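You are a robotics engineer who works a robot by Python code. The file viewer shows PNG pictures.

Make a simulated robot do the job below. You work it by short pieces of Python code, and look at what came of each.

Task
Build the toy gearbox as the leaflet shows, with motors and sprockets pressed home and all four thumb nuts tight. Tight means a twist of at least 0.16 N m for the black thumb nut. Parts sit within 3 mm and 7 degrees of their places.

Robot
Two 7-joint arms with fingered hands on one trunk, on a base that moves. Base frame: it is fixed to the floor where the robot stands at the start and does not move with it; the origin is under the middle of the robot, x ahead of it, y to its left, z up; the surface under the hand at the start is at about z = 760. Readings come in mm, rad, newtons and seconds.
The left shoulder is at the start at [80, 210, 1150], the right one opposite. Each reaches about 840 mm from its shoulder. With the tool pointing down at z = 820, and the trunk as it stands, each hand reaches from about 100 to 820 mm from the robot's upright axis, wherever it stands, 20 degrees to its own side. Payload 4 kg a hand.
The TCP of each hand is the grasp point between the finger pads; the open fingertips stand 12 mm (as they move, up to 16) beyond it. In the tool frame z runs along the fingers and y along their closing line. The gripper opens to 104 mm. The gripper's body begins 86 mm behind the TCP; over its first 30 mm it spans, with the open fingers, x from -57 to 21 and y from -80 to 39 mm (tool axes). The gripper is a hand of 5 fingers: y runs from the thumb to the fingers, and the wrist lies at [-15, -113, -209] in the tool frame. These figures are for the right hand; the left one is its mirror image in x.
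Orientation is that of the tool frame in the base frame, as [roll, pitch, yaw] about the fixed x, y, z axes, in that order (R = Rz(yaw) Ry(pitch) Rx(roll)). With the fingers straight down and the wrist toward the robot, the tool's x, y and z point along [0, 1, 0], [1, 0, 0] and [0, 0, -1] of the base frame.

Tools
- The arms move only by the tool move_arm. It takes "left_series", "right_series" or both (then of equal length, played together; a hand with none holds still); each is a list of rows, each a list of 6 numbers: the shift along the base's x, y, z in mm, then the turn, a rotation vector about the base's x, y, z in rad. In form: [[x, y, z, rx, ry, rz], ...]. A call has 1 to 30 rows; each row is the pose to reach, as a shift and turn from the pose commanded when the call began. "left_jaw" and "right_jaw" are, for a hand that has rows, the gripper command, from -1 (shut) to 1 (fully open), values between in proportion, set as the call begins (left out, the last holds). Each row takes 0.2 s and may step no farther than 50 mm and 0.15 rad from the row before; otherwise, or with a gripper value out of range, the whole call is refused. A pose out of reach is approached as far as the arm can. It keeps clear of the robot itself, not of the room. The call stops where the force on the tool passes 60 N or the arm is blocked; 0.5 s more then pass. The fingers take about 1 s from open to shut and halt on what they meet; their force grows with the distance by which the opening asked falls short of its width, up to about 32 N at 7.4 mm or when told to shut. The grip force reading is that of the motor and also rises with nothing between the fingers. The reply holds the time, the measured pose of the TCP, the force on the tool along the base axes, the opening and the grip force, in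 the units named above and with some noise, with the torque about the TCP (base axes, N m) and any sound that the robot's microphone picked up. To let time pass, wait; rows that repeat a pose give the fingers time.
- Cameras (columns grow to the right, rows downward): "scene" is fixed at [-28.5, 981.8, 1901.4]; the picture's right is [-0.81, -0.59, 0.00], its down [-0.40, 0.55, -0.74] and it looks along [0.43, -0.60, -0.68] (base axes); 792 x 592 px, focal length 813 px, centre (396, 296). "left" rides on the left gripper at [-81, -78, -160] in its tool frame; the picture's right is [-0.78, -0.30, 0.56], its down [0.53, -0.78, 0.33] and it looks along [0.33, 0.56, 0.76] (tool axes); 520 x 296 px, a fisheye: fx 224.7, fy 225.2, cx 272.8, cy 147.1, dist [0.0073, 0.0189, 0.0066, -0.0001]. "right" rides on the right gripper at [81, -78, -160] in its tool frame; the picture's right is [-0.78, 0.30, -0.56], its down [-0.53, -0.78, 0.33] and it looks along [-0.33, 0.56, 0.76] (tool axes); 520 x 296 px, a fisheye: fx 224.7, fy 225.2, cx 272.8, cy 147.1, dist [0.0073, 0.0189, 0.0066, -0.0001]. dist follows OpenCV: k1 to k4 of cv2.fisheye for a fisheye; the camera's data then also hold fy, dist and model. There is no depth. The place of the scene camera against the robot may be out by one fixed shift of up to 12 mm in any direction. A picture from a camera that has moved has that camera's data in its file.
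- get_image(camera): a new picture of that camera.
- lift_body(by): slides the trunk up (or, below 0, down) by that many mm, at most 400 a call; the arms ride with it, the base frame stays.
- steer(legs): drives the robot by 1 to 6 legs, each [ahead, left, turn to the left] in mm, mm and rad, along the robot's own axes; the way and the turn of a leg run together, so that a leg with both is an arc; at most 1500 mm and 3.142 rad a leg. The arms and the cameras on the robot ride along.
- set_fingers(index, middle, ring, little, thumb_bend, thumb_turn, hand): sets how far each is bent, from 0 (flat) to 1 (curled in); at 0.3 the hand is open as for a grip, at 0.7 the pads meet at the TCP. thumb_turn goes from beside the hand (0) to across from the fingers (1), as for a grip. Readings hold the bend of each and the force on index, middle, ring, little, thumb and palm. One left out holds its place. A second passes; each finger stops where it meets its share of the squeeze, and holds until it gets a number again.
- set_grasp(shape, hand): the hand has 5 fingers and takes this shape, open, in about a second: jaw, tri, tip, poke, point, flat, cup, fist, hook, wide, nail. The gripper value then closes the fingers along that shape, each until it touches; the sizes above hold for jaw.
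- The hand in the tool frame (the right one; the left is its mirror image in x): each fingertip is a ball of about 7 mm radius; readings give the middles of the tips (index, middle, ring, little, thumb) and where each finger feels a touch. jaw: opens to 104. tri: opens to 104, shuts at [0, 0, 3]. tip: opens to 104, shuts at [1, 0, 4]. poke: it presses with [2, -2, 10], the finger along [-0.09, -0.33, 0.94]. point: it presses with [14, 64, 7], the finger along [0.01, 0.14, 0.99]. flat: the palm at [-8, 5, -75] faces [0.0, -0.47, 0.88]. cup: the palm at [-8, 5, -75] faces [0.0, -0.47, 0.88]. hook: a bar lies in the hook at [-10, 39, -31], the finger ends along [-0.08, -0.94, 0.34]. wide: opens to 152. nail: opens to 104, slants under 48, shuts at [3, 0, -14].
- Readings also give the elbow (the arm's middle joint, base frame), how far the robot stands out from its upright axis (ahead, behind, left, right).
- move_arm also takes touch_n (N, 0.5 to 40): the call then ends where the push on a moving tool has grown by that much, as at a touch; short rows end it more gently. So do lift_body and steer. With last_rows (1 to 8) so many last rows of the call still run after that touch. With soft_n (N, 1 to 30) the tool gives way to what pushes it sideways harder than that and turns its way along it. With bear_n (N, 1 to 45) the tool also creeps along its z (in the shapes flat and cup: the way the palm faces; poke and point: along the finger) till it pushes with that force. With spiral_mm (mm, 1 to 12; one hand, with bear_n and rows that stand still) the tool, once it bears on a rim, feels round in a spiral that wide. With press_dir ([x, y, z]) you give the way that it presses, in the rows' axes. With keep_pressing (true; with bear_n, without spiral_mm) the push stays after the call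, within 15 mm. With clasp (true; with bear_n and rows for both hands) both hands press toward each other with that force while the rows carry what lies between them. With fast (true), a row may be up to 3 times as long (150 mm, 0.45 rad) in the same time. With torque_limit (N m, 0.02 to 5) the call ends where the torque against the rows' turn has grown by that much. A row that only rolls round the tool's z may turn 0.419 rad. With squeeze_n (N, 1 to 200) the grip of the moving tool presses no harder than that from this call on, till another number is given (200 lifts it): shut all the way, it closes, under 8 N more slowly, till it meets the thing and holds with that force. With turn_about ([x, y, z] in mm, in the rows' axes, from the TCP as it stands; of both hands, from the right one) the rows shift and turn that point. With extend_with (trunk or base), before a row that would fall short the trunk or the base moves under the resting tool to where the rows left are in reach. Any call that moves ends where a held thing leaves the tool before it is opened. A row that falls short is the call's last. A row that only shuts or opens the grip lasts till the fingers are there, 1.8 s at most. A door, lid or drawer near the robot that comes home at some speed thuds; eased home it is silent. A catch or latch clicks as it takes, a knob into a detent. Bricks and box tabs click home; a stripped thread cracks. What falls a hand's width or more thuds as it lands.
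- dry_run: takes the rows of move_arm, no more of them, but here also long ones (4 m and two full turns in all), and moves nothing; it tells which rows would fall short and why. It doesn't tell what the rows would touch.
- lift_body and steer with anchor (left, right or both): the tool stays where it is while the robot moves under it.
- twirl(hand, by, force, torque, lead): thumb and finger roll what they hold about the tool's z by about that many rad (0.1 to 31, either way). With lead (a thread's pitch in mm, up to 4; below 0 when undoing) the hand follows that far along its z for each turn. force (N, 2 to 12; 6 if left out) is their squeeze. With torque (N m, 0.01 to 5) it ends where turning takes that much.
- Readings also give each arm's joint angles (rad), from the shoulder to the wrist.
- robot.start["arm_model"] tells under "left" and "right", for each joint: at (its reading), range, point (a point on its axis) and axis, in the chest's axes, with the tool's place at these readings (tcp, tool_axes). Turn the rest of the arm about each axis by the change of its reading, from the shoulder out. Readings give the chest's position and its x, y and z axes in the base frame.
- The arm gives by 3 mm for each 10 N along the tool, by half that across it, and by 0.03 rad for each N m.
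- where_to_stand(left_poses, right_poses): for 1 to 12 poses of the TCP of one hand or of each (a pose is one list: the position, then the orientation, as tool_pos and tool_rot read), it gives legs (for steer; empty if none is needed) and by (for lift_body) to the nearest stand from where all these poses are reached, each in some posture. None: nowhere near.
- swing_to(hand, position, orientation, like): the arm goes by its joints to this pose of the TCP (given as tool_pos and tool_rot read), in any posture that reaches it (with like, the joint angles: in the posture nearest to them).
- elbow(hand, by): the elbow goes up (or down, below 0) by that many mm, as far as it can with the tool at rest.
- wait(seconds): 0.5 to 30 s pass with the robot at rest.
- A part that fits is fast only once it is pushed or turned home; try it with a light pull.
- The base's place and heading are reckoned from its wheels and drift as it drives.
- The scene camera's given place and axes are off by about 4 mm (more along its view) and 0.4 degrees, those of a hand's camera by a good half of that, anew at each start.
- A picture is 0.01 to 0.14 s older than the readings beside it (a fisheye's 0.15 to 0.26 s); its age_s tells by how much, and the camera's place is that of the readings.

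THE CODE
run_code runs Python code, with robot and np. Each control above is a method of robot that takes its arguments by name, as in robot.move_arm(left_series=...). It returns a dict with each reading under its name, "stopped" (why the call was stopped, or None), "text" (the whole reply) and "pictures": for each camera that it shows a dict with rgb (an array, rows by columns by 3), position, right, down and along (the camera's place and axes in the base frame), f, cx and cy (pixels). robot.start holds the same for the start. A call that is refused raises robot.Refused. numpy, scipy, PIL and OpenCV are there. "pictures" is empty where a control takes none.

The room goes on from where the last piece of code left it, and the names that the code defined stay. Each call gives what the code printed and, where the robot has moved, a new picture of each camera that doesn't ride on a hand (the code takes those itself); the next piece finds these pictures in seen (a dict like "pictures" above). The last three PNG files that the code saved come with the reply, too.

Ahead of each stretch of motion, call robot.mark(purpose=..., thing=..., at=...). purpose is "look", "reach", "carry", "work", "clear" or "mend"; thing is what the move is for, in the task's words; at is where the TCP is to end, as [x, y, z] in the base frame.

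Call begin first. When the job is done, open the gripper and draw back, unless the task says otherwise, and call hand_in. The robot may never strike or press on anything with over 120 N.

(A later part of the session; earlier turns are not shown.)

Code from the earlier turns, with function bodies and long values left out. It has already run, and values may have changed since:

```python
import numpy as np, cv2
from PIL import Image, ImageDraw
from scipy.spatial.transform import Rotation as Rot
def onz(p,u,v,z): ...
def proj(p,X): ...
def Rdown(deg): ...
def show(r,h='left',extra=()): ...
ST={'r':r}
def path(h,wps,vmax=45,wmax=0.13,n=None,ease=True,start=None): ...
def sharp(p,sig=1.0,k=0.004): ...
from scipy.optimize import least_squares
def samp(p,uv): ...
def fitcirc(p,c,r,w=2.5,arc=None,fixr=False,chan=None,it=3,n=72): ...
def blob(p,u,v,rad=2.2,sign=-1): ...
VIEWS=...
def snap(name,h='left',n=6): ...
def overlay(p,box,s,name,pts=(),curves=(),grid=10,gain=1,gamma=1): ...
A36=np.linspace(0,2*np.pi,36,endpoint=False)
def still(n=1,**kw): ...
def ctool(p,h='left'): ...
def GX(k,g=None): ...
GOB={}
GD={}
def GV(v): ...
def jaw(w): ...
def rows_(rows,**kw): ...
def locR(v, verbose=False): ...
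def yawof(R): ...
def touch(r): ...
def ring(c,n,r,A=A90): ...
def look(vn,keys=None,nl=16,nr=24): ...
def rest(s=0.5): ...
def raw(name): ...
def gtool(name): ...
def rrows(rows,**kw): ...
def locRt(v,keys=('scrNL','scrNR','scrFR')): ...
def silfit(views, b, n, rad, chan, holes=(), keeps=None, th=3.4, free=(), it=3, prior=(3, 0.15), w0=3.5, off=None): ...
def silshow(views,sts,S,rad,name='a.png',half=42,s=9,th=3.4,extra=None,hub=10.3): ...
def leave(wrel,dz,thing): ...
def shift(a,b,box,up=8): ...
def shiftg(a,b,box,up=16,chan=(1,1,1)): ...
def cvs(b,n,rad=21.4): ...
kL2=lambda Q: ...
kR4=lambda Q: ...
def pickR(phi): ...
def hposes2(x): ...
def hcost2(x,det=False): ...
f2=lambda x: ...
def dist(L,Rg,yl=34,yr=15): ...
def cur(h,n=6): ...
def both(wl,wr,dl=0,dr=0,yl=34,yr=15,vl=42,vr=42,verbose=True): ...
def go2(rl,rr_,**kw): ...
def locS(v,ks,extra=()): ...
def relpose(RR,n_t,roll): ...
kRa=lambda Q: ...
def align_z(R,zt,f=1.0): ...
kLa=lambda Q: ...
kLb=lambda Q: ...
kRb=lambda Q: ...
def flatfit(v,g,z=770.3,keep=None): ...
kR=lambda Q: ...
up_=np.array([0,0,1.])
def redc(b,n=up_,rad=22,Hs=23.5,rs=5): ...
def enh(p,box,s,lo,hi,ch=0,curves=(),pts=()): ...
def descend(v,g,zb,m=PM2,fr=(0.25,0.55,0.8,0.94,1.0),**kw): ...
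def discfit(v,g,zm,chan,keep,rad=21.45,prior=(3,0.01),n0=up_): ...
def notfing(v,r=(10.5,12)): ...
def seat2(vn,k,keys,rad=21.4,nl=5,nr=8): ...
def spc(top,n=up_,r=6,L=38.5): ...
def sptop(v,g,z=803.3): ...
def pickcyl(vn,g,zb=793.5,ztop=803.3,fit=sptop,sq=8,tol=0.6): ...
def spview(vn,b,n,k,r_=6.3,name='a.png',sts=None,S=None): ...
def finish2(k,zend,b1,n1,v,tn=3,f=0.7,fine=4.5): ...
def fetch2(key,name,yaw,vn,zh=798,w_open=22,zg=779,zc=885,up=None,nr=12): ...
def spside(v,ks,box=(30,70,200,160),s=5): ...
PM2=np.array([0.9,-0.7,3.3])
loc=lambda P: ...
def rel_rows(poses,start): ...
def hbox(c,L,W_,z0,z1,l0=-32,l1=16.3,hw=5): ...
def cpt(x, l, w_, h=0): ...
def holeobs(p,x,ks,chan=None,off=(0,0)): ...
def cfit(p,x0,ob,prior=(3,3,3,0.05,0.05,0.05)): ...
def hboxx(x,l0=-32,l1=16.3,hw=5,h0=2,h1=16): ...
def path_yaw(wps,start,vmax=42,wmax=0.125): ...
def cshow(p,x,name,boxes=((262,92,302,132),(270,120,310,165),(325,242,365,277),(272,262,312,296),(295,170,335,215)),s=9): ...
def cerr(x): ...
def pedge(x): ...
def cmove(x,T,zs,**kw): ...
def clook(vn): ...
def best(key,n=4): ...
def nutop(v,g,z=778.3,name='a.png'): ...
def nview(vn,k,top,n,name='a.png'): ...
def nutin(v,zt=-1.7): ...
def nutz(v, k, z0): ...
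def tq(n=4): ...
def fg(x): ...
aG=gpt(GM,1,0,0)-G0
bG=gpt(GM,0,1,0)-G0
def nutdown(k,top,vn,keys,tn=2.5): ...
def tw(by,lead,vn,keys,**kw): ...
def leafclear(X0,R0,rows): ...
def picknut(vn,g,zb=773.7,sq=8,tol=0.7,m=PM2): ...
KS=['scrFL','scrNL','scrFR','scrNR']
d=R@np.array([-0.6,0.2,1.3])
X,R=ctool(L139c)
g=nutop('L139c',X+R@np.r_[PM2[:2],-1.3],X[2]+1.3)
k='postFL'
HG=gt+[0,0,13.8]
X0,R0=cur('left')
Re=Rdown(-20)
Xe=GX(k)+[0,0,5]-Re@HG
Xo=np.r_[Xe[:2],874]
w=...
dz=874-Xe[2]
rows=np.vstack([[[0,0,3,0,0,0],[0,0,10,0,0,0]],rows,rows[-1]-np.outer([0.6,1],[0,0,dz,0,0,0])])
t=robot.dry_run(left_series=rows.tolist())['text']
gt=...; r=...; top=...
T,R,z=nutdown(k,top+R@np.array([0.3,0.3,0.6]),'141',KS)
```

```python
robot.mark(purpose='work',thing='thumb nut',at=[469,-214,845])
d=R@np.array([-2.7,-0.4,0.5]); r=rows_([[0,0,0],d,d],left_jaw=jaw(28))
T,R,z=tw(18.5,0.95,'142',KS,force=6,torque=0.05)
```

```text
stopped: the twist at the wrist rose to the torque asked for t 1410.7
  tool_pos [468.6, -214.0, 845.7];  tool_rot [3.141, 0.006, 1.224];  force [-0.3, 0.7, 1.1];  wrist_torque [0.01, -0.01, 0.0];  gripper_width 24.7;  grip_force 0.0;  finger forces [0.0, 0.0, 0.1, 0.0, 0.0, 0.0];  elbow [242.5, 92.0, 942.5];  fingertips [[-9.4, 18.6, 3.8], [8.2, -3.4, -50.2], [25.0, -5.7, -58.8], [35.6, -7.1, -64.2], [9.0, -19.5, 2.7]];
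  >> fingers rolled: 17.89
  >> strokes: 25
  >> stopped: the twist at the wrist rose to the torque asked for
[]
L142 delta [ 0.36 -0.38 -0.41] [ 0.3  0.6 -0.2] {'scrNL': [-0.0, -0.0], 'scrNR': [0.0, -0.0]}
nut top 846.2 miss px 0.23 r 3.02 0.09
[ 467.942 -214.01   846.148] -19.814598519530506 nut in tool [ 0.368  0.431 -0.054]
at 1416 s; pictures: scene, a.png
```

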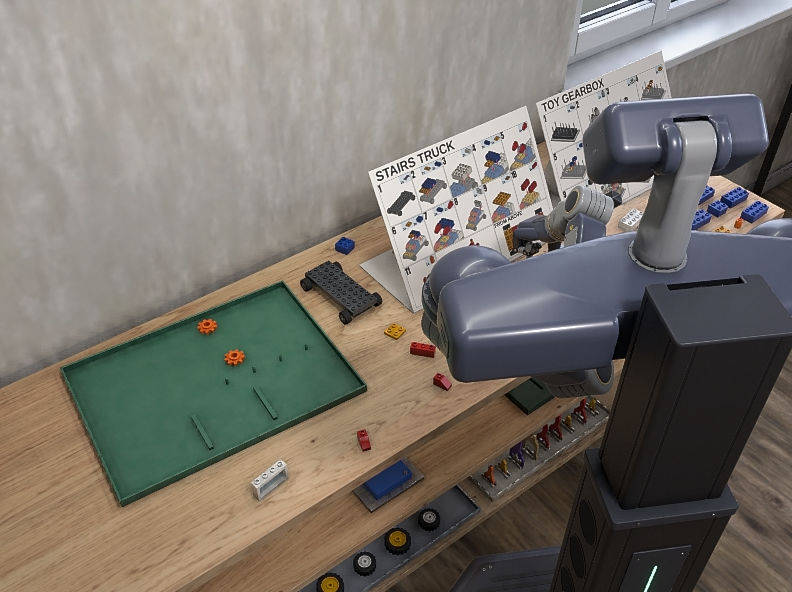

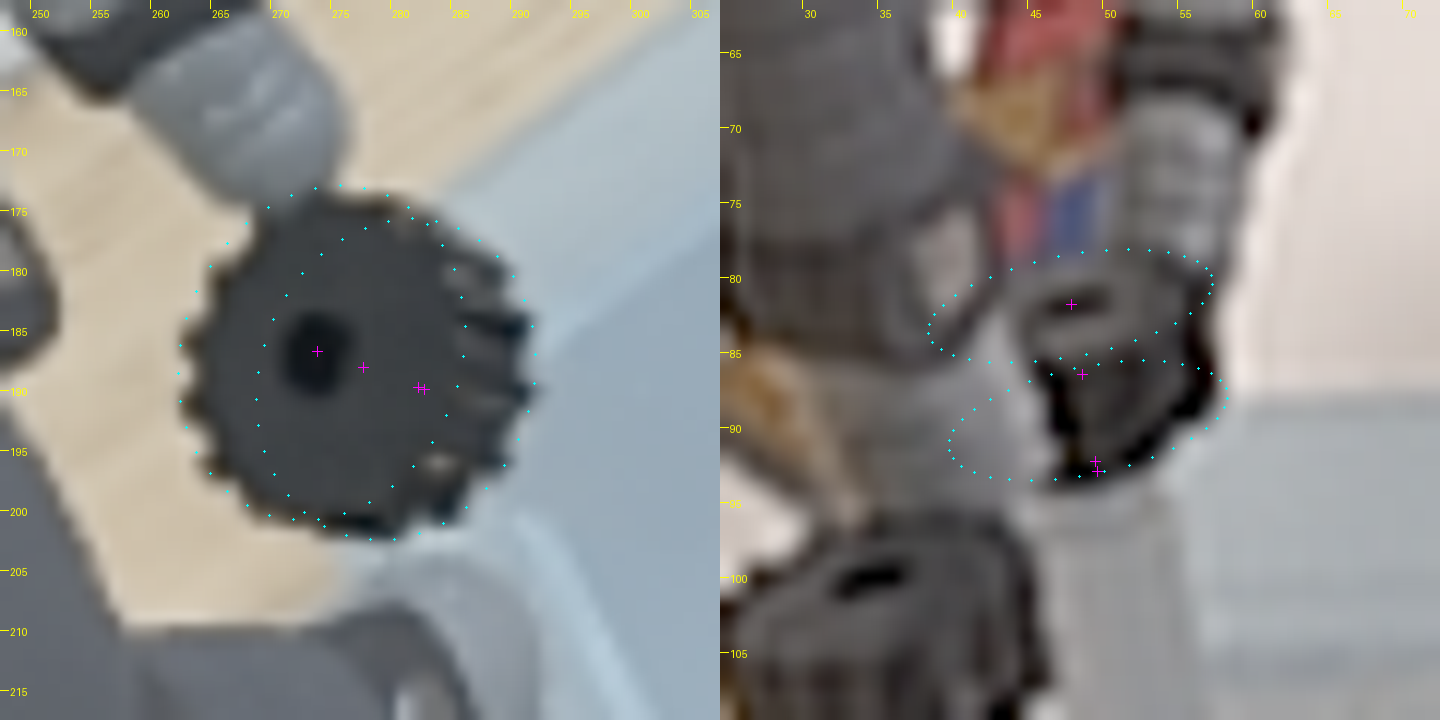

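```python
robot.mark(purpose='reach',thing='thumb nut',at=[469,-214,845])
r=rows_([[0,0,4],[0,0,14],[0,0,22]],left_jaw=jaw(34))
r=robot.set_grasp(shape='tri',hand='left'); ST['r']=r; show(r,extra=('fingertips','bend'))
r=still(3,left_jaw=jaw(38)); r=rest(); show(r,extra=('fingertips','bend'))
T,R=look('143',keys=KS,nl=6,nr=8); print(T)
overlay(GV('L143'),(200,110,340,270),6,'a.png',pts=list(T+np.array(r['left_fingertips'])@R.T),gamma=0.7)
overlay(sharp(GV('R143'),1.0,0.015),(5,10,105,130),8,'b.png',pts=list(T+np.array(r['left_fingertips'])@R.T),gamma=0.7)
```

```text
stopped: None t 1418.4
  tool_pos [467.2, -214.4, 869.2];  tool_rot [3.141, 0.006, 1.224];  force [-0.5, -0.4, -0.1];  wrist_torque [0.01, 0.03, 0.0];  gripper_width 102.5;  grip_force 0.0;  finger forces [0.1, 0.0, 0.0, 0.0, 0.0, 0.0];  elbow [240.5, 82.0, 949.4];  fingertips [[-7.6, 57.4, 3.4], [9.1, 54.9, 4.9], [24.5, -6.5, -55.1], [35.2, -7.5, -62.8], [-0.5, -59.2, 1.5]];  bend [0.31, 0.33, 0.95, 0.96, 0.3, 0.97];
stopped: None t 1421.4
  tool_pos [467.2, -214.4, 869.3];  tool_rot [3.141, 0.006, 1.224];  force [0.5, 0.2, -0.1];  wrist_torque [0.02, -0.04, 0.04];  gripper_width 36.6;  grip_force 0.0;  finger forces [0.0, 0.0, 0.0, 0.0, 0.1, 0.1];  elbow [240.5, 82.0, 949.4];  fingertips [[-8.5, 26.3, 3.9], [9.3, 25.4, 4.5], [24.5, -6.5, -55.1], [35.2, -7.5, -62.8], [0.0, -27.7, 2.5]];  bend [0.55, 0.55, 0.95, 0.96, 0.57, 1.0];
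L143 delta [ 0.08 -0.01  0.9 ] [ 0.4 -0.4  0.3] {'scrNL': [0.0, -0.0], 'scrNR': [-0.0, 0.0]}
[ 467.532 -214.412  868.65 ]
at 1426 s; pictures: scene, a.png, b.png
```

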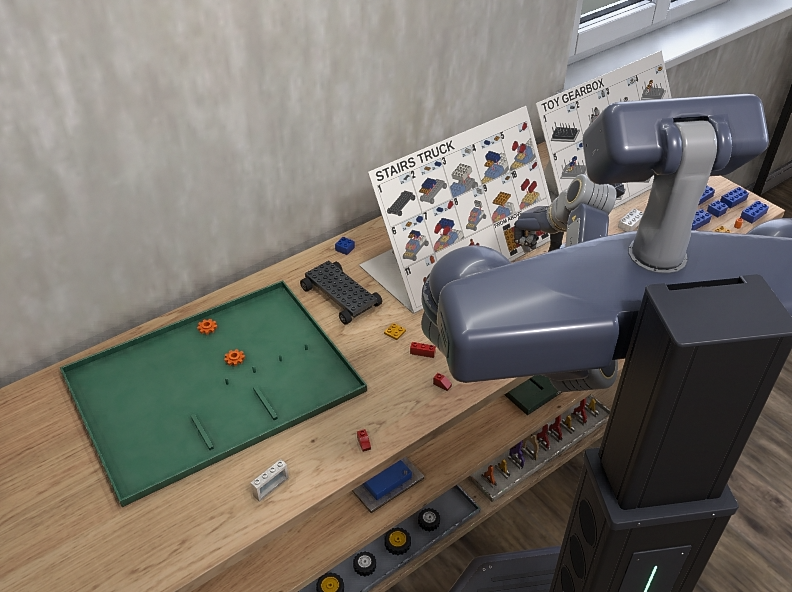

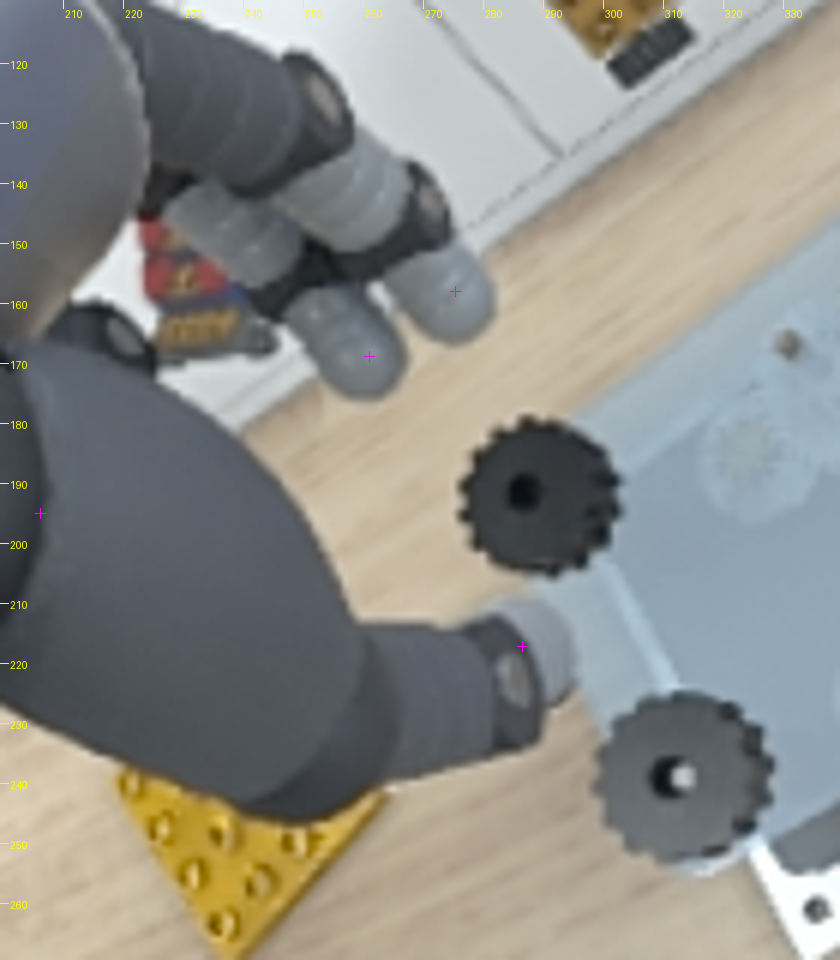

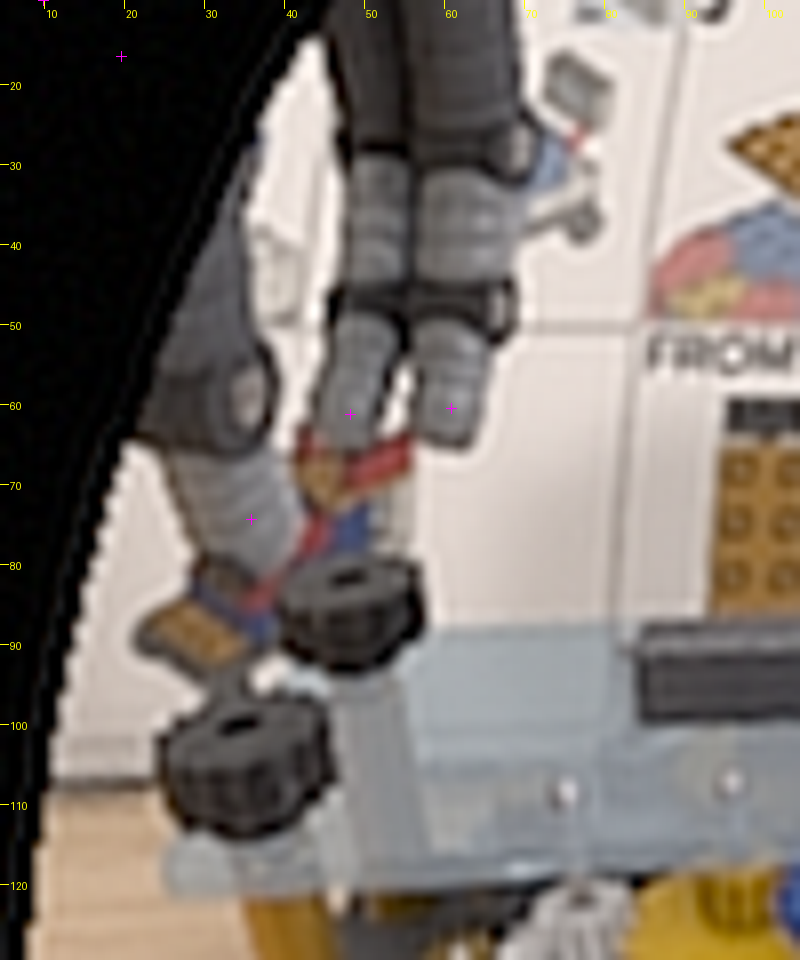

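```python
NT=np.array([0.4,0.7,0.0])
def Rtri(yaw): return Rdown(yaw)@Rot.from_rotvec([np.radians(-2.3),0,0]).as_matrix()
print((Rtri(-20)@np.array([0,-17,0]))[2])   # thumb side: must be lower
def tri_goal(k,yaw,z=844.6): Re=Rtri(yaw); return np.r_[(GX(k)-Re@np.array([NT[0],NT[1],3.3]))[:2],z],Re
Te,Re=tri_goal(k,-20); rv=Rot.from_matrix(Re@R.T).as_rotvec(); d=Te-T; print(d,rv)
```

```text
-0.6822404730535153
[  0.022   0.511 -24.05 ] [-0.009 -0.04  -0.003]
at 1426 s; pictures: none, as the robot has not moved
```

```python
r=rows_([np.r_[d[0]*min(1,2*f),d[1]*min(1,2*f),d[2]*f,rv*min(1,2*f)] for f in (0.2,0.45,0.7,0.88,0.97,1)],left_jaw=jaw(31),touch_n=2.5); print(r['stopped']); r=rest()
T,R=look('144',keys=KS,nl=4,nr=6); z=nutz('L144',k,845.7); nt=R.T@(np.r_[GX(k)[:2],T[2]-3.3]-T); print(T,'axis in tool',nt,r['left_fingertips'],r['left_mean force']); nview('144',k,np.r_[GX(k)[:2],z],up_)
```

```text
None
L144 delta [-0.21 -1.99 -0.45] [ 1.6  0.1 -1.2] {'scrFR': [-0.0, -0.1]}
nut top 846.6 miss px 2.51 r 3.09 0.11
[ 468.832 -215.821  846.321] axis in tool [ 1.771 -1.179  3.247] [[-8.9, 22.4, 4.1], [8.8, 22.1, 4.0], [24.5, -6.5, -55.1], [36.2, -8.1, -62.5], [0.3, -23.0, 2.8]] [-0.42, 0.17, 1.03]
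at 1434 s; pictures: scene, a.png
```

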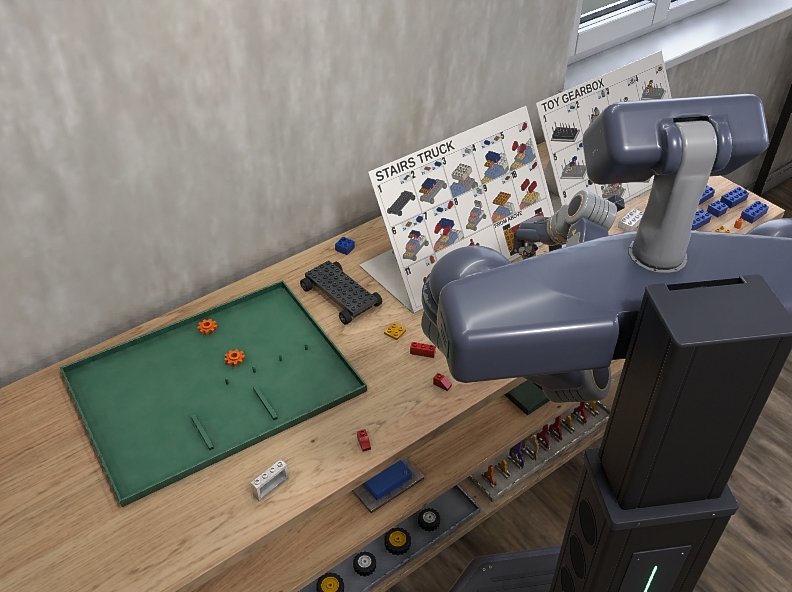

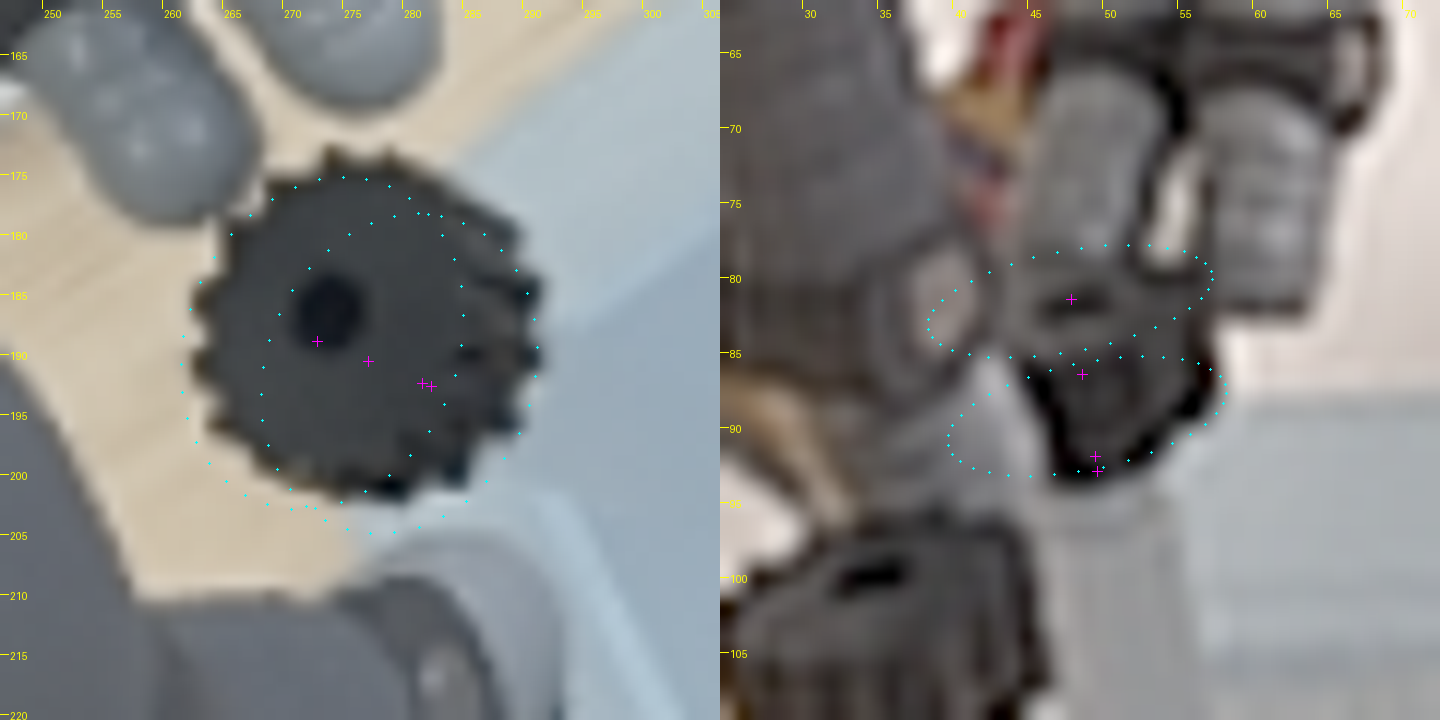

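```python
ZN=845.7
def locN(v):
    # pose of a hand view from nut holes and the near screws
    GD[v]=np.zeros(6); p=GV(v); GOB[v]={}; X0,R0=ctool(VIEWS[v][0]); obs=[]
    for s in ['postFL','postFR','postNL','postNR','scrNL','scrNR']:
        X=np.r_[GX(s)[:2],ZN] if s[0]=='p' else GX(s); uv=proj(p,X)
        if not(6<uv[0]<513 and 6<uv[1]<289) or uv[0]<262: continue
        if np.linalg.norm(X-p['position'])>330: continue
        rp=3*225/np.linalg.norm(X-p['position']); b=np.array(blob(p,*uv,rad=rp+1.0))
        c,rr,e=fitcirc(p,onz(p,*b,X[2]),3.0,w=1.6,chan=(-1,-1,-1)); b=proj(p,c)
        I=samp(p,np.array([b]))[0].mean(); ringI=np.median(samp(p,proj(p,ring(c,up_,5.2,A36))).mean(-1))
        if 2.4<rr<3.5 and e<0.2 and np.linalg.norm(b-uv)<3.5 and I<0.72*ringI: obs.append((s,X,b))
    Xs=np.array([o[1] for o in obs]); U=np.array([o[2] for o in obs])
    def f(x): GD[v]=x; return np.r_[((proj(GV(v),Xs)-U)/0.2).ravel(),x/np.r_[[0.8]*3,[0.0015]*3]]
    o=least_squares(f,np.zeros(6),x_scale=[1,1,1,.002,.002,.002],loss='soft_l1'); GD[v]=o.x
    print(v,'delta',o.x[:3].round(2),{s:(proj(GV(v),X)-b).round(1).tolist() for s,X,b in obs}); return gtool(v)
T,R=locN('L144'); nt=R.T@(np.r_[GX(k)[:2],T[2]-3.3]-T); print(T,nt,L144['r']['left_tool_pos'],ctool(L144)[0])
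```

```text
L144 delta [-0.29  0.06 -0.13] {'postFL': [0.0, -0.1], 'postFR': [0.0, 0.0], 'postNR': [-0.0, -0.0], 'scrNL': [-0.1, 0.1], 'scrNR': [-0.0, 0.1]}
[ 467.91  -213.819  845.424] [0.2   0.383 3.319] [469.3, -214.6, 846.1] [ 467.814 -214.121  845.109]
at 1434 s; pictures: none, as the robot has not moved
```

```python
robot.mark(purpose='work',thing='thumb nut',at=[468,-214,845])
def st3(r): print(r['stopped'],r['left_tool_pos'],'F',r['left_force'],'Tz',r['left_wrist_torque'][2],'ff',r['left_finger forces'],'tips',np.array(r['left_fingertips'])[[0,1,4]].tolist(),touch(r))
r=rows_([[0,0,-0.7],[0,0,-0.7]],left_jaw=-1,squeeze_n=7); st3(r); r=rest(); st3(r)
ff=r['left_finger forces']
if ff[0]>1.5 and ff[1]>1.5 and ff[4]>4:
    r=still(2,squeeze_n=16); st3(r); t0=tq(3); st3(ST['r'])
```

```text
None [469.1, -212.9, 845.4] F [-0.1, -0.3, 2.4] Tz 0.06 ff [4.5, 2.8, 0.2, 0.1, 6.3, 0.0] tips [[-9.7, 17.2, 4.6], [9.1, 16.9, 3.9], [-0.3, -16.0, 3.1]] ['left_touch: [[-8.5, 12.5, 3.9], [6.1, 10.8, 4.2], -, -, [-0.6, -11.0, 2.8]]']
None [469.1, -212.9, 845.3] F [0.1, -1.4, 2.7] Tz 0.02 ff [4.8, 2.7, 0.1, 0.1, 6.5, 0.0] tips [[-9.7, 17.2, 4.6], [9.1, 16.9, 3.9], [-0.3, -16.0, 3.1]] ['left_touch: [[-8.1, 12.5, 4.2], [6.2, 10.8, 4.1], -, -, [-1.6, -12.0, 3.0]]']
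None [468.8, -212.7, 845.1] F [0.5, 0.7, 2.4] Tz 0.06 ff [8.6, 6.0, 0.0, 0.1, 14.3, 0.1] tips [[-9.9, 16.2, 4.6], [9.0, 15.4, 3.5], [-0.3, -16.0, 3.1]] ['left_touch: [[-8.0, 13.1, 4.5], [6.0, 11.3, 3.8], -, -, [-0.9, -10.6, 3.6]]']
torque [-0.01   0.007 -0.01 ] [-0.01  0.   -0.02] force [0.34 0.4  2.59] fingers [10.1, 6.4, 0.0, 0.0, 15.8, 0.0] tips [[-9.8, 16.2, 4.1], [-0.3, -16.0, 3.1]] ['left_touch: [[-8.1, 11.6, 3.7], [5.7, 10.8, 3.4], -, -, [-0.7, -11.0, 3.6]]']
None [469.1, -212.6, 845.1] F [0.8, -0.1, 3.1] Tz -0.02 ff [10.1, 6.4, 0.0, 0.0, 15.8, 0.0] tips [[-9.8, 16.2, 4.1], [9.4, 14.2, 2.9], [-0.3, -16.0, 3.1]] ['left_touch: [[-8.1, 11.6, 3.7], [5.7, 10.8, 3.4], -, -, [-0.7, -11.0, 3.6]]']
at 1439 s; pictures: scene
```

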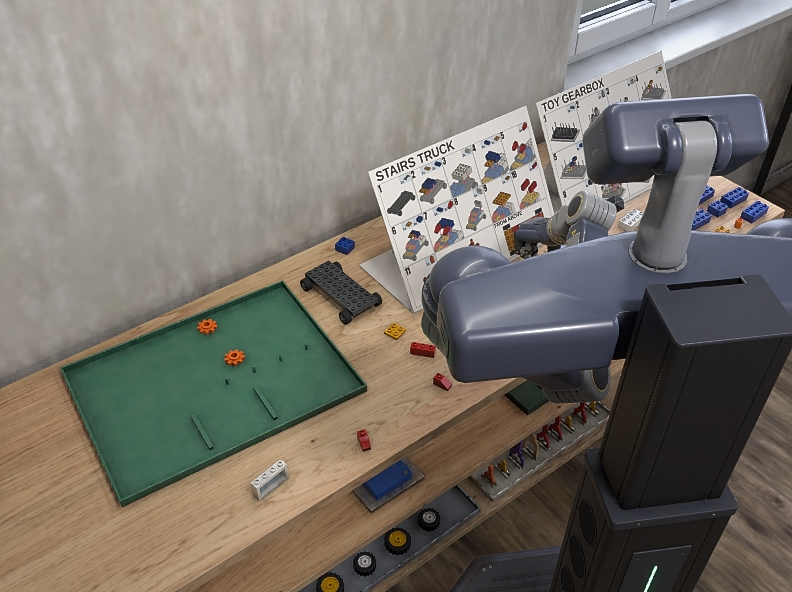

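```python
def wturn(n,step=0.03,lim=0.2,**kw):
    y0=ST['r']['left_tool_rot'][2]
    r=rows_([[0,0,0,0,0,-step*(i+1)] for i in range(n)],torque_limit=lim,**kw); st3(r); print('turned',round(r['left_tool_rot'][2]-y0,3),[l for l in r['text'].split('\n') if 'sound' in l or 'heard' in l or 'crack' in l]); return r
r=wturn(20); t1=tq(3)
```

```text
stopped in row 19 (left hand): the torque grew by the amount asked; the commanded pose is now the measured one [469.7, -212.2, 844.3] F [2.0, 0.7, -0.7] Tz 0.22 ff [8.6, 10.4, 0.0, 0.0, 14.8, 0.0] tips [[-9.4, 15.6, 4.0], [9.4, 14.2, 2.9], [-0.8, -14.8, 3.8]] ['left_touch: [[-6.9, 13.6, 3.2], [5.5, 11.1, 2.9], -, -, [-0.6, -10.9, 2.8]]']
turned -0.508 []
torque [-0.017 -0.003  0.197] [0.19 0.22 0.18] force [2.34 1.48 0.42] fingers [8.5, 9.2, 0.1, 0.0, 14.1, 0.1] tips [[-9.4, 15.6, 4.0], [1.0, -16.2, 3.3]] ['left_touch: [[-8.0, 11.8, 3.6], [6.0, 10.2, 4.0], -, -, [0.9, -10.7, 2.8]]']
at 1449 s; pictures: scene
```

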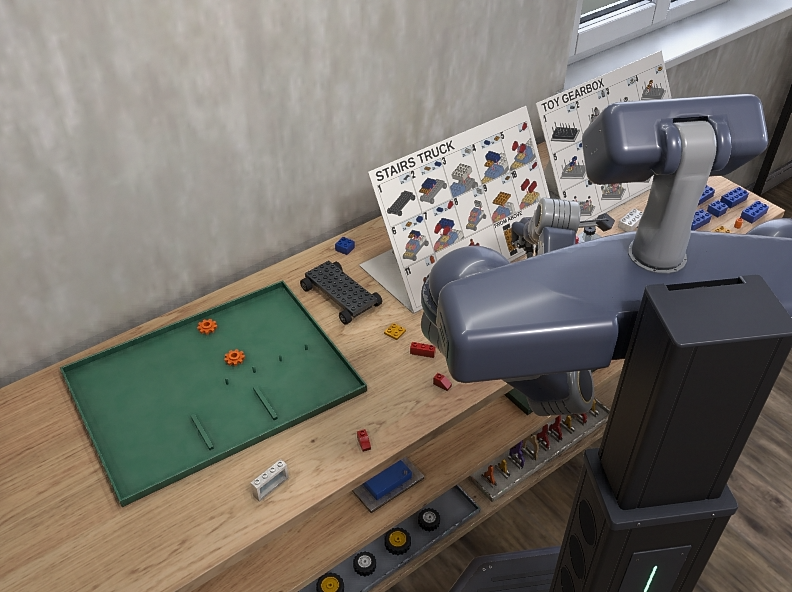

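```python
r=wturn(3,lim=0.07); t1=tq(3)
```

```text
None [469.4, -211.5, 846.0] F [3.2, 1.6, 1.0] Tz 0.16 ff [9.4, 8.7, 0.0, 0.0, 14.7, 0.0] tips [[-9.4, 15.6, 4.0], [8.2, 13.5, 3.1], [-0.9, -15.6, 3.2]] ['left_touch: [[-7.0, 12.3, 4.5], [6.0, 9.9, 3.1], -, -, [-0.7, -10.7, 3.5]]']
turned -0.082 []
torque [0.    0.01  0.203] [0.19 0.2  0.22] force [2.87 1.15 1.65] fingers [9.5, 9.3, 0.1, 0.0, 14.9, 0.0] tips [[-9.4, 15.6, 4.0], [-0.9, -15.6, 3.2]] ['left_touch: [[-7.5, 11.7, 4.1], [6.1, 9.6, 2.7], -, -, [-1.0, -11.6, 3.0]]']
at 1454 s; pictures: scene
```

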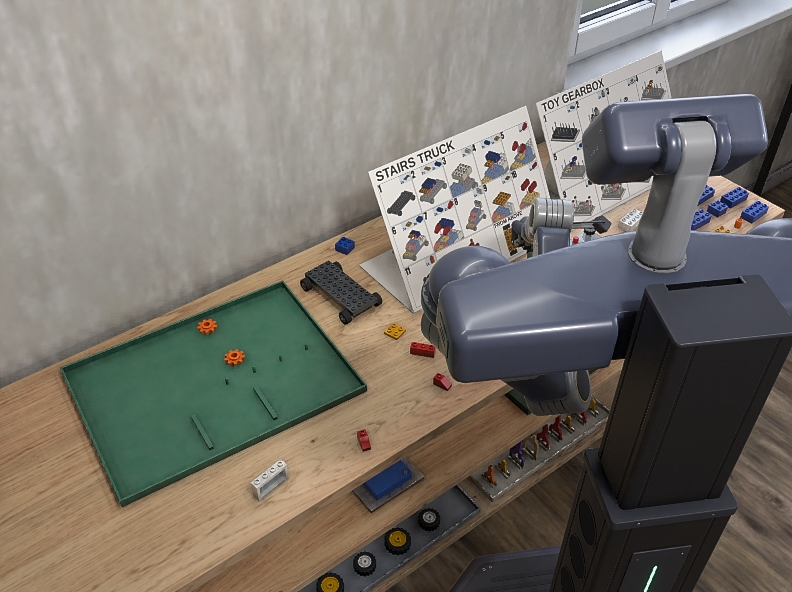

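```python
def tonut(knew,yaw,vn):
    global k,T,R
    k=knew; robot.mark(purpose='reach',thing='thumb nut',at=[round(float(GX(k)[0])),round(float(GX(k)[1])),845])
    X0,R0=cur('left'); Te,Re=tri_goal(k,yaw,845.0); d=(Te-X0); L=np.linalg.norm(d[:2]); u=d/L; u[2]=0
    w=[(X0+[0,0,17],R0),(np.r_[(X0+d*0.5)[:2],872],None),(Te+[0,0,18],Re)]
    w[1]=(w[1][0],Rot.from_rotvec(0.5*Rot.from_matrix(Re@R0.T).as_rotvec()).as_matrix()@R0)
    rows=path('left',w,start=(X0,R0),vmax=36,wmax=0.12); rows=np.vstack([[[0]*6,[0]*6,[0,0,6,0,0,0]],rows[rows[:,2]>8]])
    t=robot.dry_run(left_series=np.vstack([rows,rows[-1]-[0,0,18,0,0,0]]).tolist())['text']
    if not t.startswith('every row'): print(t); raise RuntimeError('short')
    print(rows[:6,:3].round(1).tolist()); r=rows_(rows,left_jaw=jaw(32)); r=rest(); snap('L'+vn,n=4); T,R=locN('L'+vn)
    Te,Re=tri_goal(k,yaw,844.6); d=Te-T; rv=Rot.from_matrix(Re@R.T).as_rotvec(); print('corr',d.round(2),rv.round(3))
    r=rows_([np.r_[d[0]*min(1,2.5*f),d[1]*min(1,2.5*f),d[2]*f,rv*min(1,2.5*f)] for f in (0.25,0.55,0.8,0.95,1)],touch_n=2.5); print(r['stopped']); r=rest()
    snap('L'+vn+'b',n=4); T,R=locN('L'+vn+'b'); nt=R.T@(np.r_[GX(k)[:2],T[2]-3.3]-T); print(T,'axis in tool',nt.round(2),r['left_mean force'],r['left_elbow'])
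    p=GV('L'+vn+'b'); overlay(p,(235,150,315,230),9,'a.png',curves=[ring(np.r_[GX(k)[:2],ZN],up_,12,A36)],pts=[np.r_[GX(k)[:2],ZN]],gamma=0.7)
    return nt
nt=tonut('postFR',-43,'145')
```

```text
[[0.0, 0.0, 0.0], [0.0, 0.0, 0.0], [0.0, 0.0, 6.0], [-0.2, -0.8, 18.4], [-8.3, -33.0, 24.5], [-16.5, -65.9, 26.2]]
L145 delta [0.34 0.41 0.65] {'postFR': [0.2, -0.1], 'scrNR': [-0.2, 0.1]}
corr [  1.23   1.1  -17.68] [0.003 0.    0.011]
None
L145b delta [-0.29  1.92 -0.34] {'postFR': [0.0, -0.0], 'postNR': [-0.0, -0.0], 'scrNR': [0.0, 0.1]}
[ 428.758 -376.175  844.689] axis in tool [0.3  0.57 3.32] [-0.62, 0.03, 2.21] [301.2, 16.0, 1029.8]
at 1465 s; pictures: scene, a.png
```

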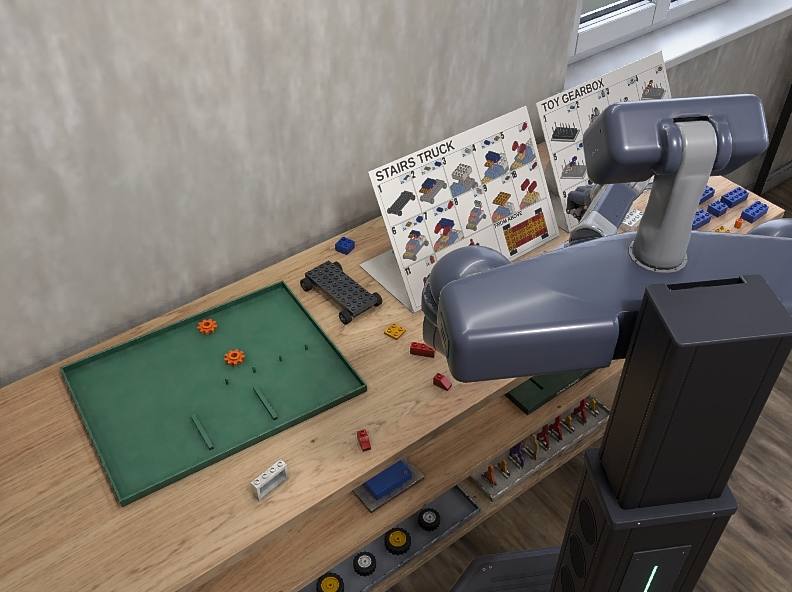

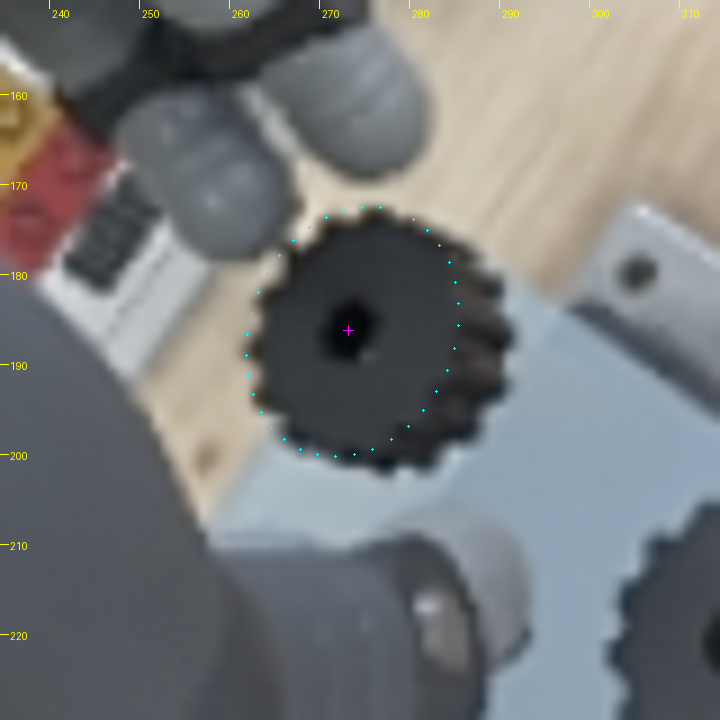

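```python
def tighten(nt,lim=0.21,n=26,step=0.03):
    r=ST['r']; print(r['left_finger forces'],touch(r))
    robot.mark(purpose='work',thing='thumb nut',at=[round(float(GX(k)[0])),round(float(GX(k)[1])),845])
    d=R@np.array([nt[0]-NT[0],nt[1]-NT[1],0]); d[2]=0.6 if max(r['left_finger forces'])>0.5 else 0
    r=rows_([d,d],left_jaw=-1,squeeze_n=7); st3(r); ff=r['left_finger forces']
    if not(ff[0]>1.2 and ff[1]>1.2 and ff[4]>4): print('BAD GRIP'); return
    r=still(2,squeeze_n=18); t0=tq(2); ff=ST['r']['left_finger forces']
    if not(ff[0]>4 and ff[1]>4 and ff[4]>12): print('BAD GRIP 2'); return
    r=wturn(n,step=step,lim=lim); t1=tq(4); return t1
tighten(nt,n=30,step=0.022)
```

```text
[0.0, 0.1, 0.1, 0.0, 0.1, 0.0] []
None [429.5, -376.9, 844.6] F [0.3, -0.1, 1.5] Tz -0.04 ff [3.7, 3.0, 0.0, 0.0, 5.9, 0.0] tips [[-9.0, 15.0, 4.0], [9.3, 14.8, 4.1], [0.1, -15.1, 2.8]] ['left_touch: [[-7.0, 12.1, 3.7], [7.1, 10.9, 3.0], -, -, [-0.7, -10.9, 2.7]]']
torque [ 0.005 -0.005 -0.01 ] [ 0.   -0.02] force [-0.5   0.12  0.84] fingers [8.5, 8.1, 0.0, 0.0, 16.3, 0.0] tips [[-9.0, 15.0, 4.0], [-0.2, -13.8, 3.3]] ['left_touch: [[-6.9, 12.2, 4.1], [7.3, 11.2, 4.5], -, -, [0.5, -10.7, 3.1]]']
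stopped in row 22 (left hand): the torque grew by the amount asked; the commanded pose is now the measured one [431.9, -376.5, 844.8] F [2.4, -0.1, 0.7] Tz 0.16 ff [10.9, 11.8, 0.1, 0.0, 16.6, 0.0] tips [[-9.1, 14.0, 4.7], [9.0, 13.3, 3.2], [0.1, -14.2, 2.4]] ['left_touch: [[-8.2, 12.2, 3.9], [6.9, 9.7, 2.7], -, -, [-0.1, -11.1, 2.8]]']
turned -0.45 []
torque [0.042 0.038 0.158] [0.15 0.14 0.16 0.18] force [ 1.76 -0.05  0.45] fingers [11.0, 10.7, 0.1, 0.1, 15.9, 0.0] tips [[-9.1, 14.0, 4.7], [-0.2, -14.9, 2.8]] ['left_touch: [[-7.5, 11.7, 3.9], [6.7, 9.6, 2.8], -, -, [0.3, -10.9, 2.6]]']
at 1480 s; pictures: scene
```

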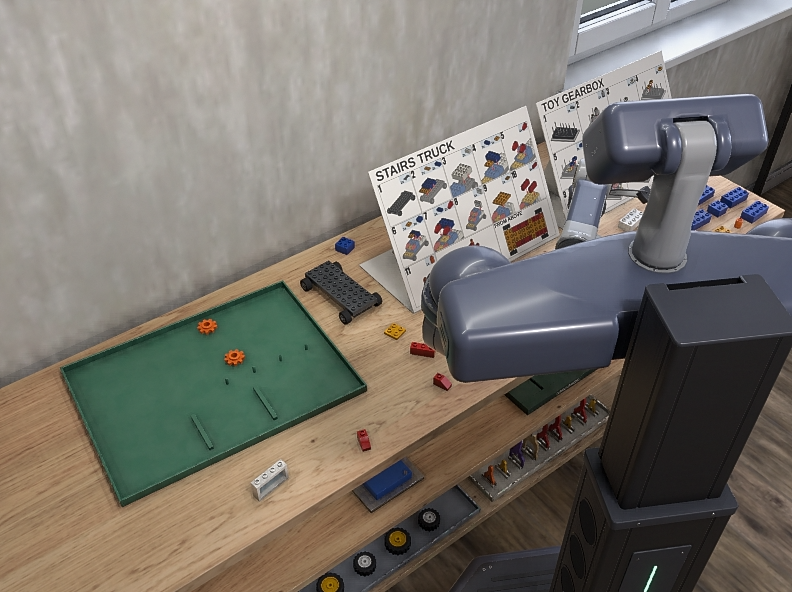

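```python
snap('L146',n=4); r=wturn(6,step=0.025,lim=0.1); t1=tq(4); snap('L147',n=4)
im=Image.new('RGB',(1500,500))
for i,v in enumerate(('L145b','L146','L147')): im.paste(overlay(raw(v),(252,163,302,213),10,None,gamma=0.6),(500*i,0))
im.save('a.png')
```

```text
stopped in row 5 (left hand): the torque grew by the amount asked; the commanded pose is now the measured one [430.7, -377.3, 843.4] F [0.7, -1.0, 1.2] Tz 0.11 ff [12.2, 10.9, 0.0, 0.0, 17.3, 0.1] tips [[-9.4, 14.9, 4.2], [8.0, 12.2, 4.2], [-0.7, -13.3, 3.6]] ['left_touch: [[-8.0, 12.4, 4.2], [6.2, 9.8, 3.9], -, -, [-1.5, -10.6, 2.3]]']
turned -0.079 []
torque [0.008 0.008 0.158] [0.16 0.16 0.14 0.17] force [-0.15 -0.75  0.2 ] fingers [12.2, 10.7, 0.1, 0.0, 16.1, 0.0] tips [[-8.9, 14.2, 4.2], [0.7, -14.6, 2.4]] ['left_touch: [[-8.0, 12.2, 4.0], [6.9, 9.8, 2.8], -, -, [0.7, -10.6, 2.9]]']
at 1489 s; pictures: scene, a.png
```

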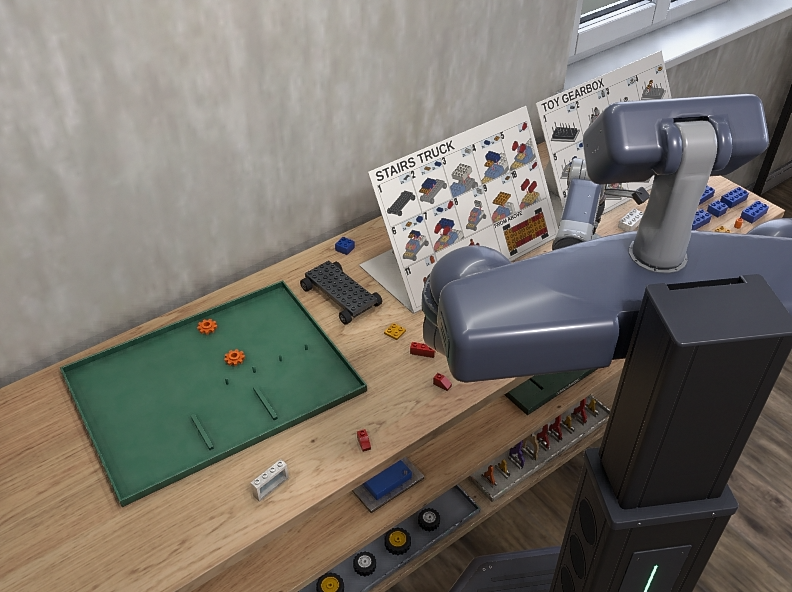

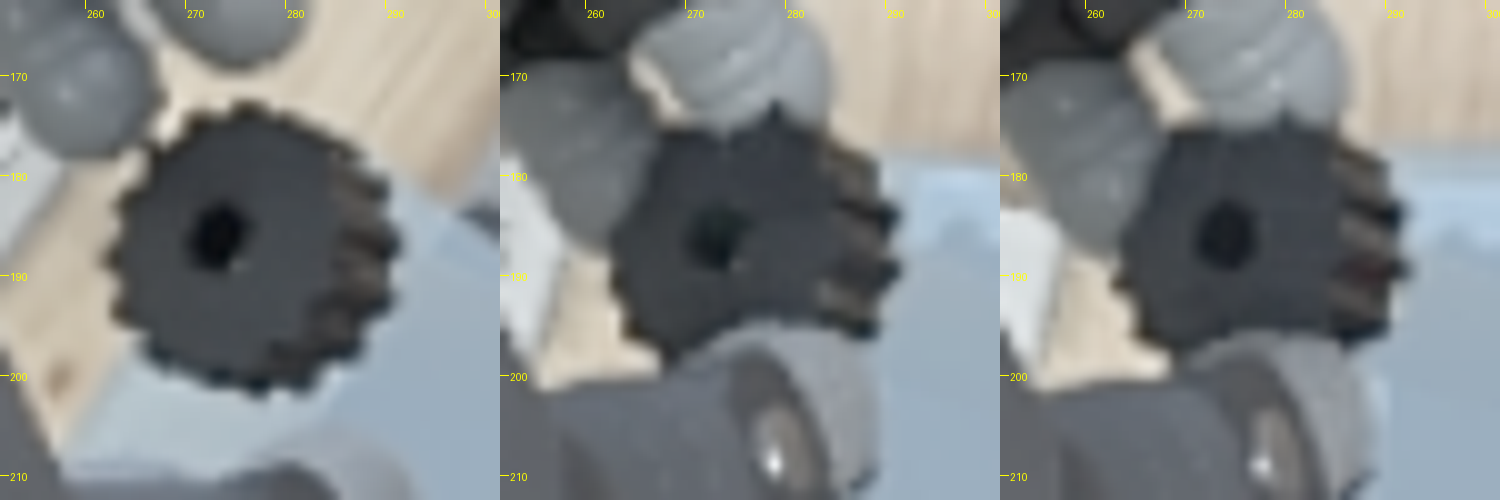

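```python
r=wturn(2,step=0.025,lim=0.2); t1=tq(4)
```

```text
None [430.9, -377.3, 843.4] F [1.7, -0.1, 0.6] Tz 0.11 ff [12.2, 10.0, 0.1, 0.0, 16.9, 0.0] tips [[-9.7, 14.6, 4.1], [9.2, 13.6, 2.7], [-0.5, -14.1, 2.4]] ['left_touch: [[-8.6, 12.0, 3.7], [6.4, 9.9, 2.8], -, -, [-1.5, -10.8, 2.8]]']
turned -0.054 []
torque [0.052 0.005 0.143] [0.14 0.13 0.11 0.19] force [ 2.54 -0.39 -0.3 ] fingers [12.3, 10.4, 0.1, 0.0, 16.7, 0.0] tips [[-9.7, 14.6, 4.1], [-0.5, -14.1, 2.4]] ['left_touch: [[-8.7, 12.5, 4.2], [6.2, 10.2, 3.0], -, -, [-0.8, -10.8, 3.1]]']
at 1495 s; pictures: scene
```

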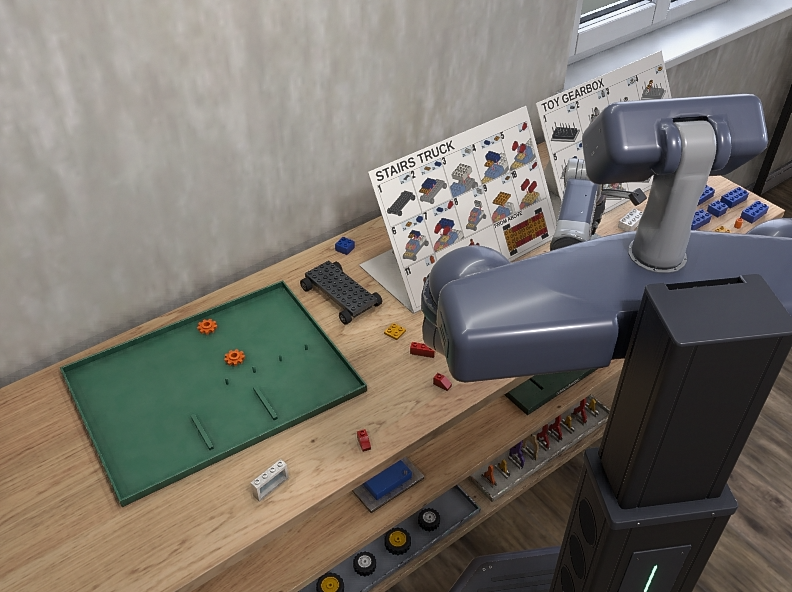

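```python
snap('L148',n=6); snap('R148','right',8); locR('R148',True)
def knurl(v,k,plot=None,arc=(-35,45),N=None):
    # brightness along the lower rim on the side that faces the camera, against the angle in the base frame
    p=raw(v); X,R=ctool(VIEWS[v][0]); g=X+R@np.array([0.4,0.7,-1.0]); uv=blob(p,*proj(p,g),4.5); c,rr,e=fitcirc(p,onz(p,*uv,g[2]),3.0,w=1.6,chan=(-1,-1,-1))
    a0=np.arctan2(*(p['position']-c)[1::-1]); a=a0+np.radians(np.arange(arc[0],arc[1],0.5)); U=np.c_[np.cos(a),np.sin(a),0*a]
    I=np.mean([samp(p,proj(p,c+U*r_-[0,0,10])).mean(-1) for r_ in (11.0,11.4,11.8)],0); return np.degrees(a),I
import matplotlib; matplotlib.use('Agg'); import matplotlib.pyplot as plt
plt.figure(figsize=(12,5))
for v in ('L133','L145b','L146','L147','L148'):
    if v=='L133': continue
    a,I=knurl(v,k,arc=(-45,70)); plt.plot(a,I,label=v+' yaw %.1f'%yawof(ctool(VIEWS[v][0])[1]))
plt.legend(); plt.grid(); plt.savefig('a.png',dpi=90)
```

```text
R148 [0.    0.125] [0. 0.]
Traceback (most recent call last):
  File "code266", line 7, in <module>
    import matplotlib; matplotlib.use('Agg'); import matplotlib.pyplot as plt
    ^^^^^^^^^^^^^^^^^
ModuleNotFoundError: No module named 'matplotlib'
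at 1500 s; pictures: none, as the robot has not moved
```

```python
def plotk(vs,k,name='a.png'):
    im=Image.new('RGB',(1300,130*len(vs)+20),'white'); d=ImageDraw.Draw(im); a0=None
    for i,v in enumerate(vs):
        a,I=knurl(v,k,arc=(-50,70)); a=(a+360)%360
        if a0 is None: a0=a[0]-45
        I=(I-I.min())/(I.max()-I.min()); d.line([((x-a0)*7,130*i+120-100*y) for x,y in zip(a,I)],fill='black'); d.text((5,130*i+10),v+' yaw %.1f'%yawof(ctool(VIEWS[v][0])[1]),fill='red')
        J=I-np.convolve(np.pad(I,22,'edge'),np.ones(45)/45,'valid'); best=max(range(12,22),key=lambda N:abs((J*np.exp(1j*N*np.radians(a))).sum()))
        print(v,'yaw',round(yawof(ctool(VIEWS[v][0])[1]),1),'N',best,'phase16',round(float(np.degrees(np.angle((J*np.exp(16j*np.radians(a))).sum()))/16),1))
    for t in range(int(a0//10*10),int(a0+190),10): d.line([((t-a0)*7,0),((t-a0)*7,im.height)],fill=(200,200,255)); d.text(((t-a0)*7+2,im.height-12),str(t),fill='blue')
    im.save(name)
plotk(['L145b','L146','L147','L148'],k)
```

```text
L145b yaw -43.2 N 14 phase16 -9.4
L146 yaw -69.2 N 14 phase16 -0.8
L147 yaw -73.5 N 14 phase16 -3.9
L148 yaw -76.6 N 14 phase16 -3.9
at 1500 s; pictures: a.png
```

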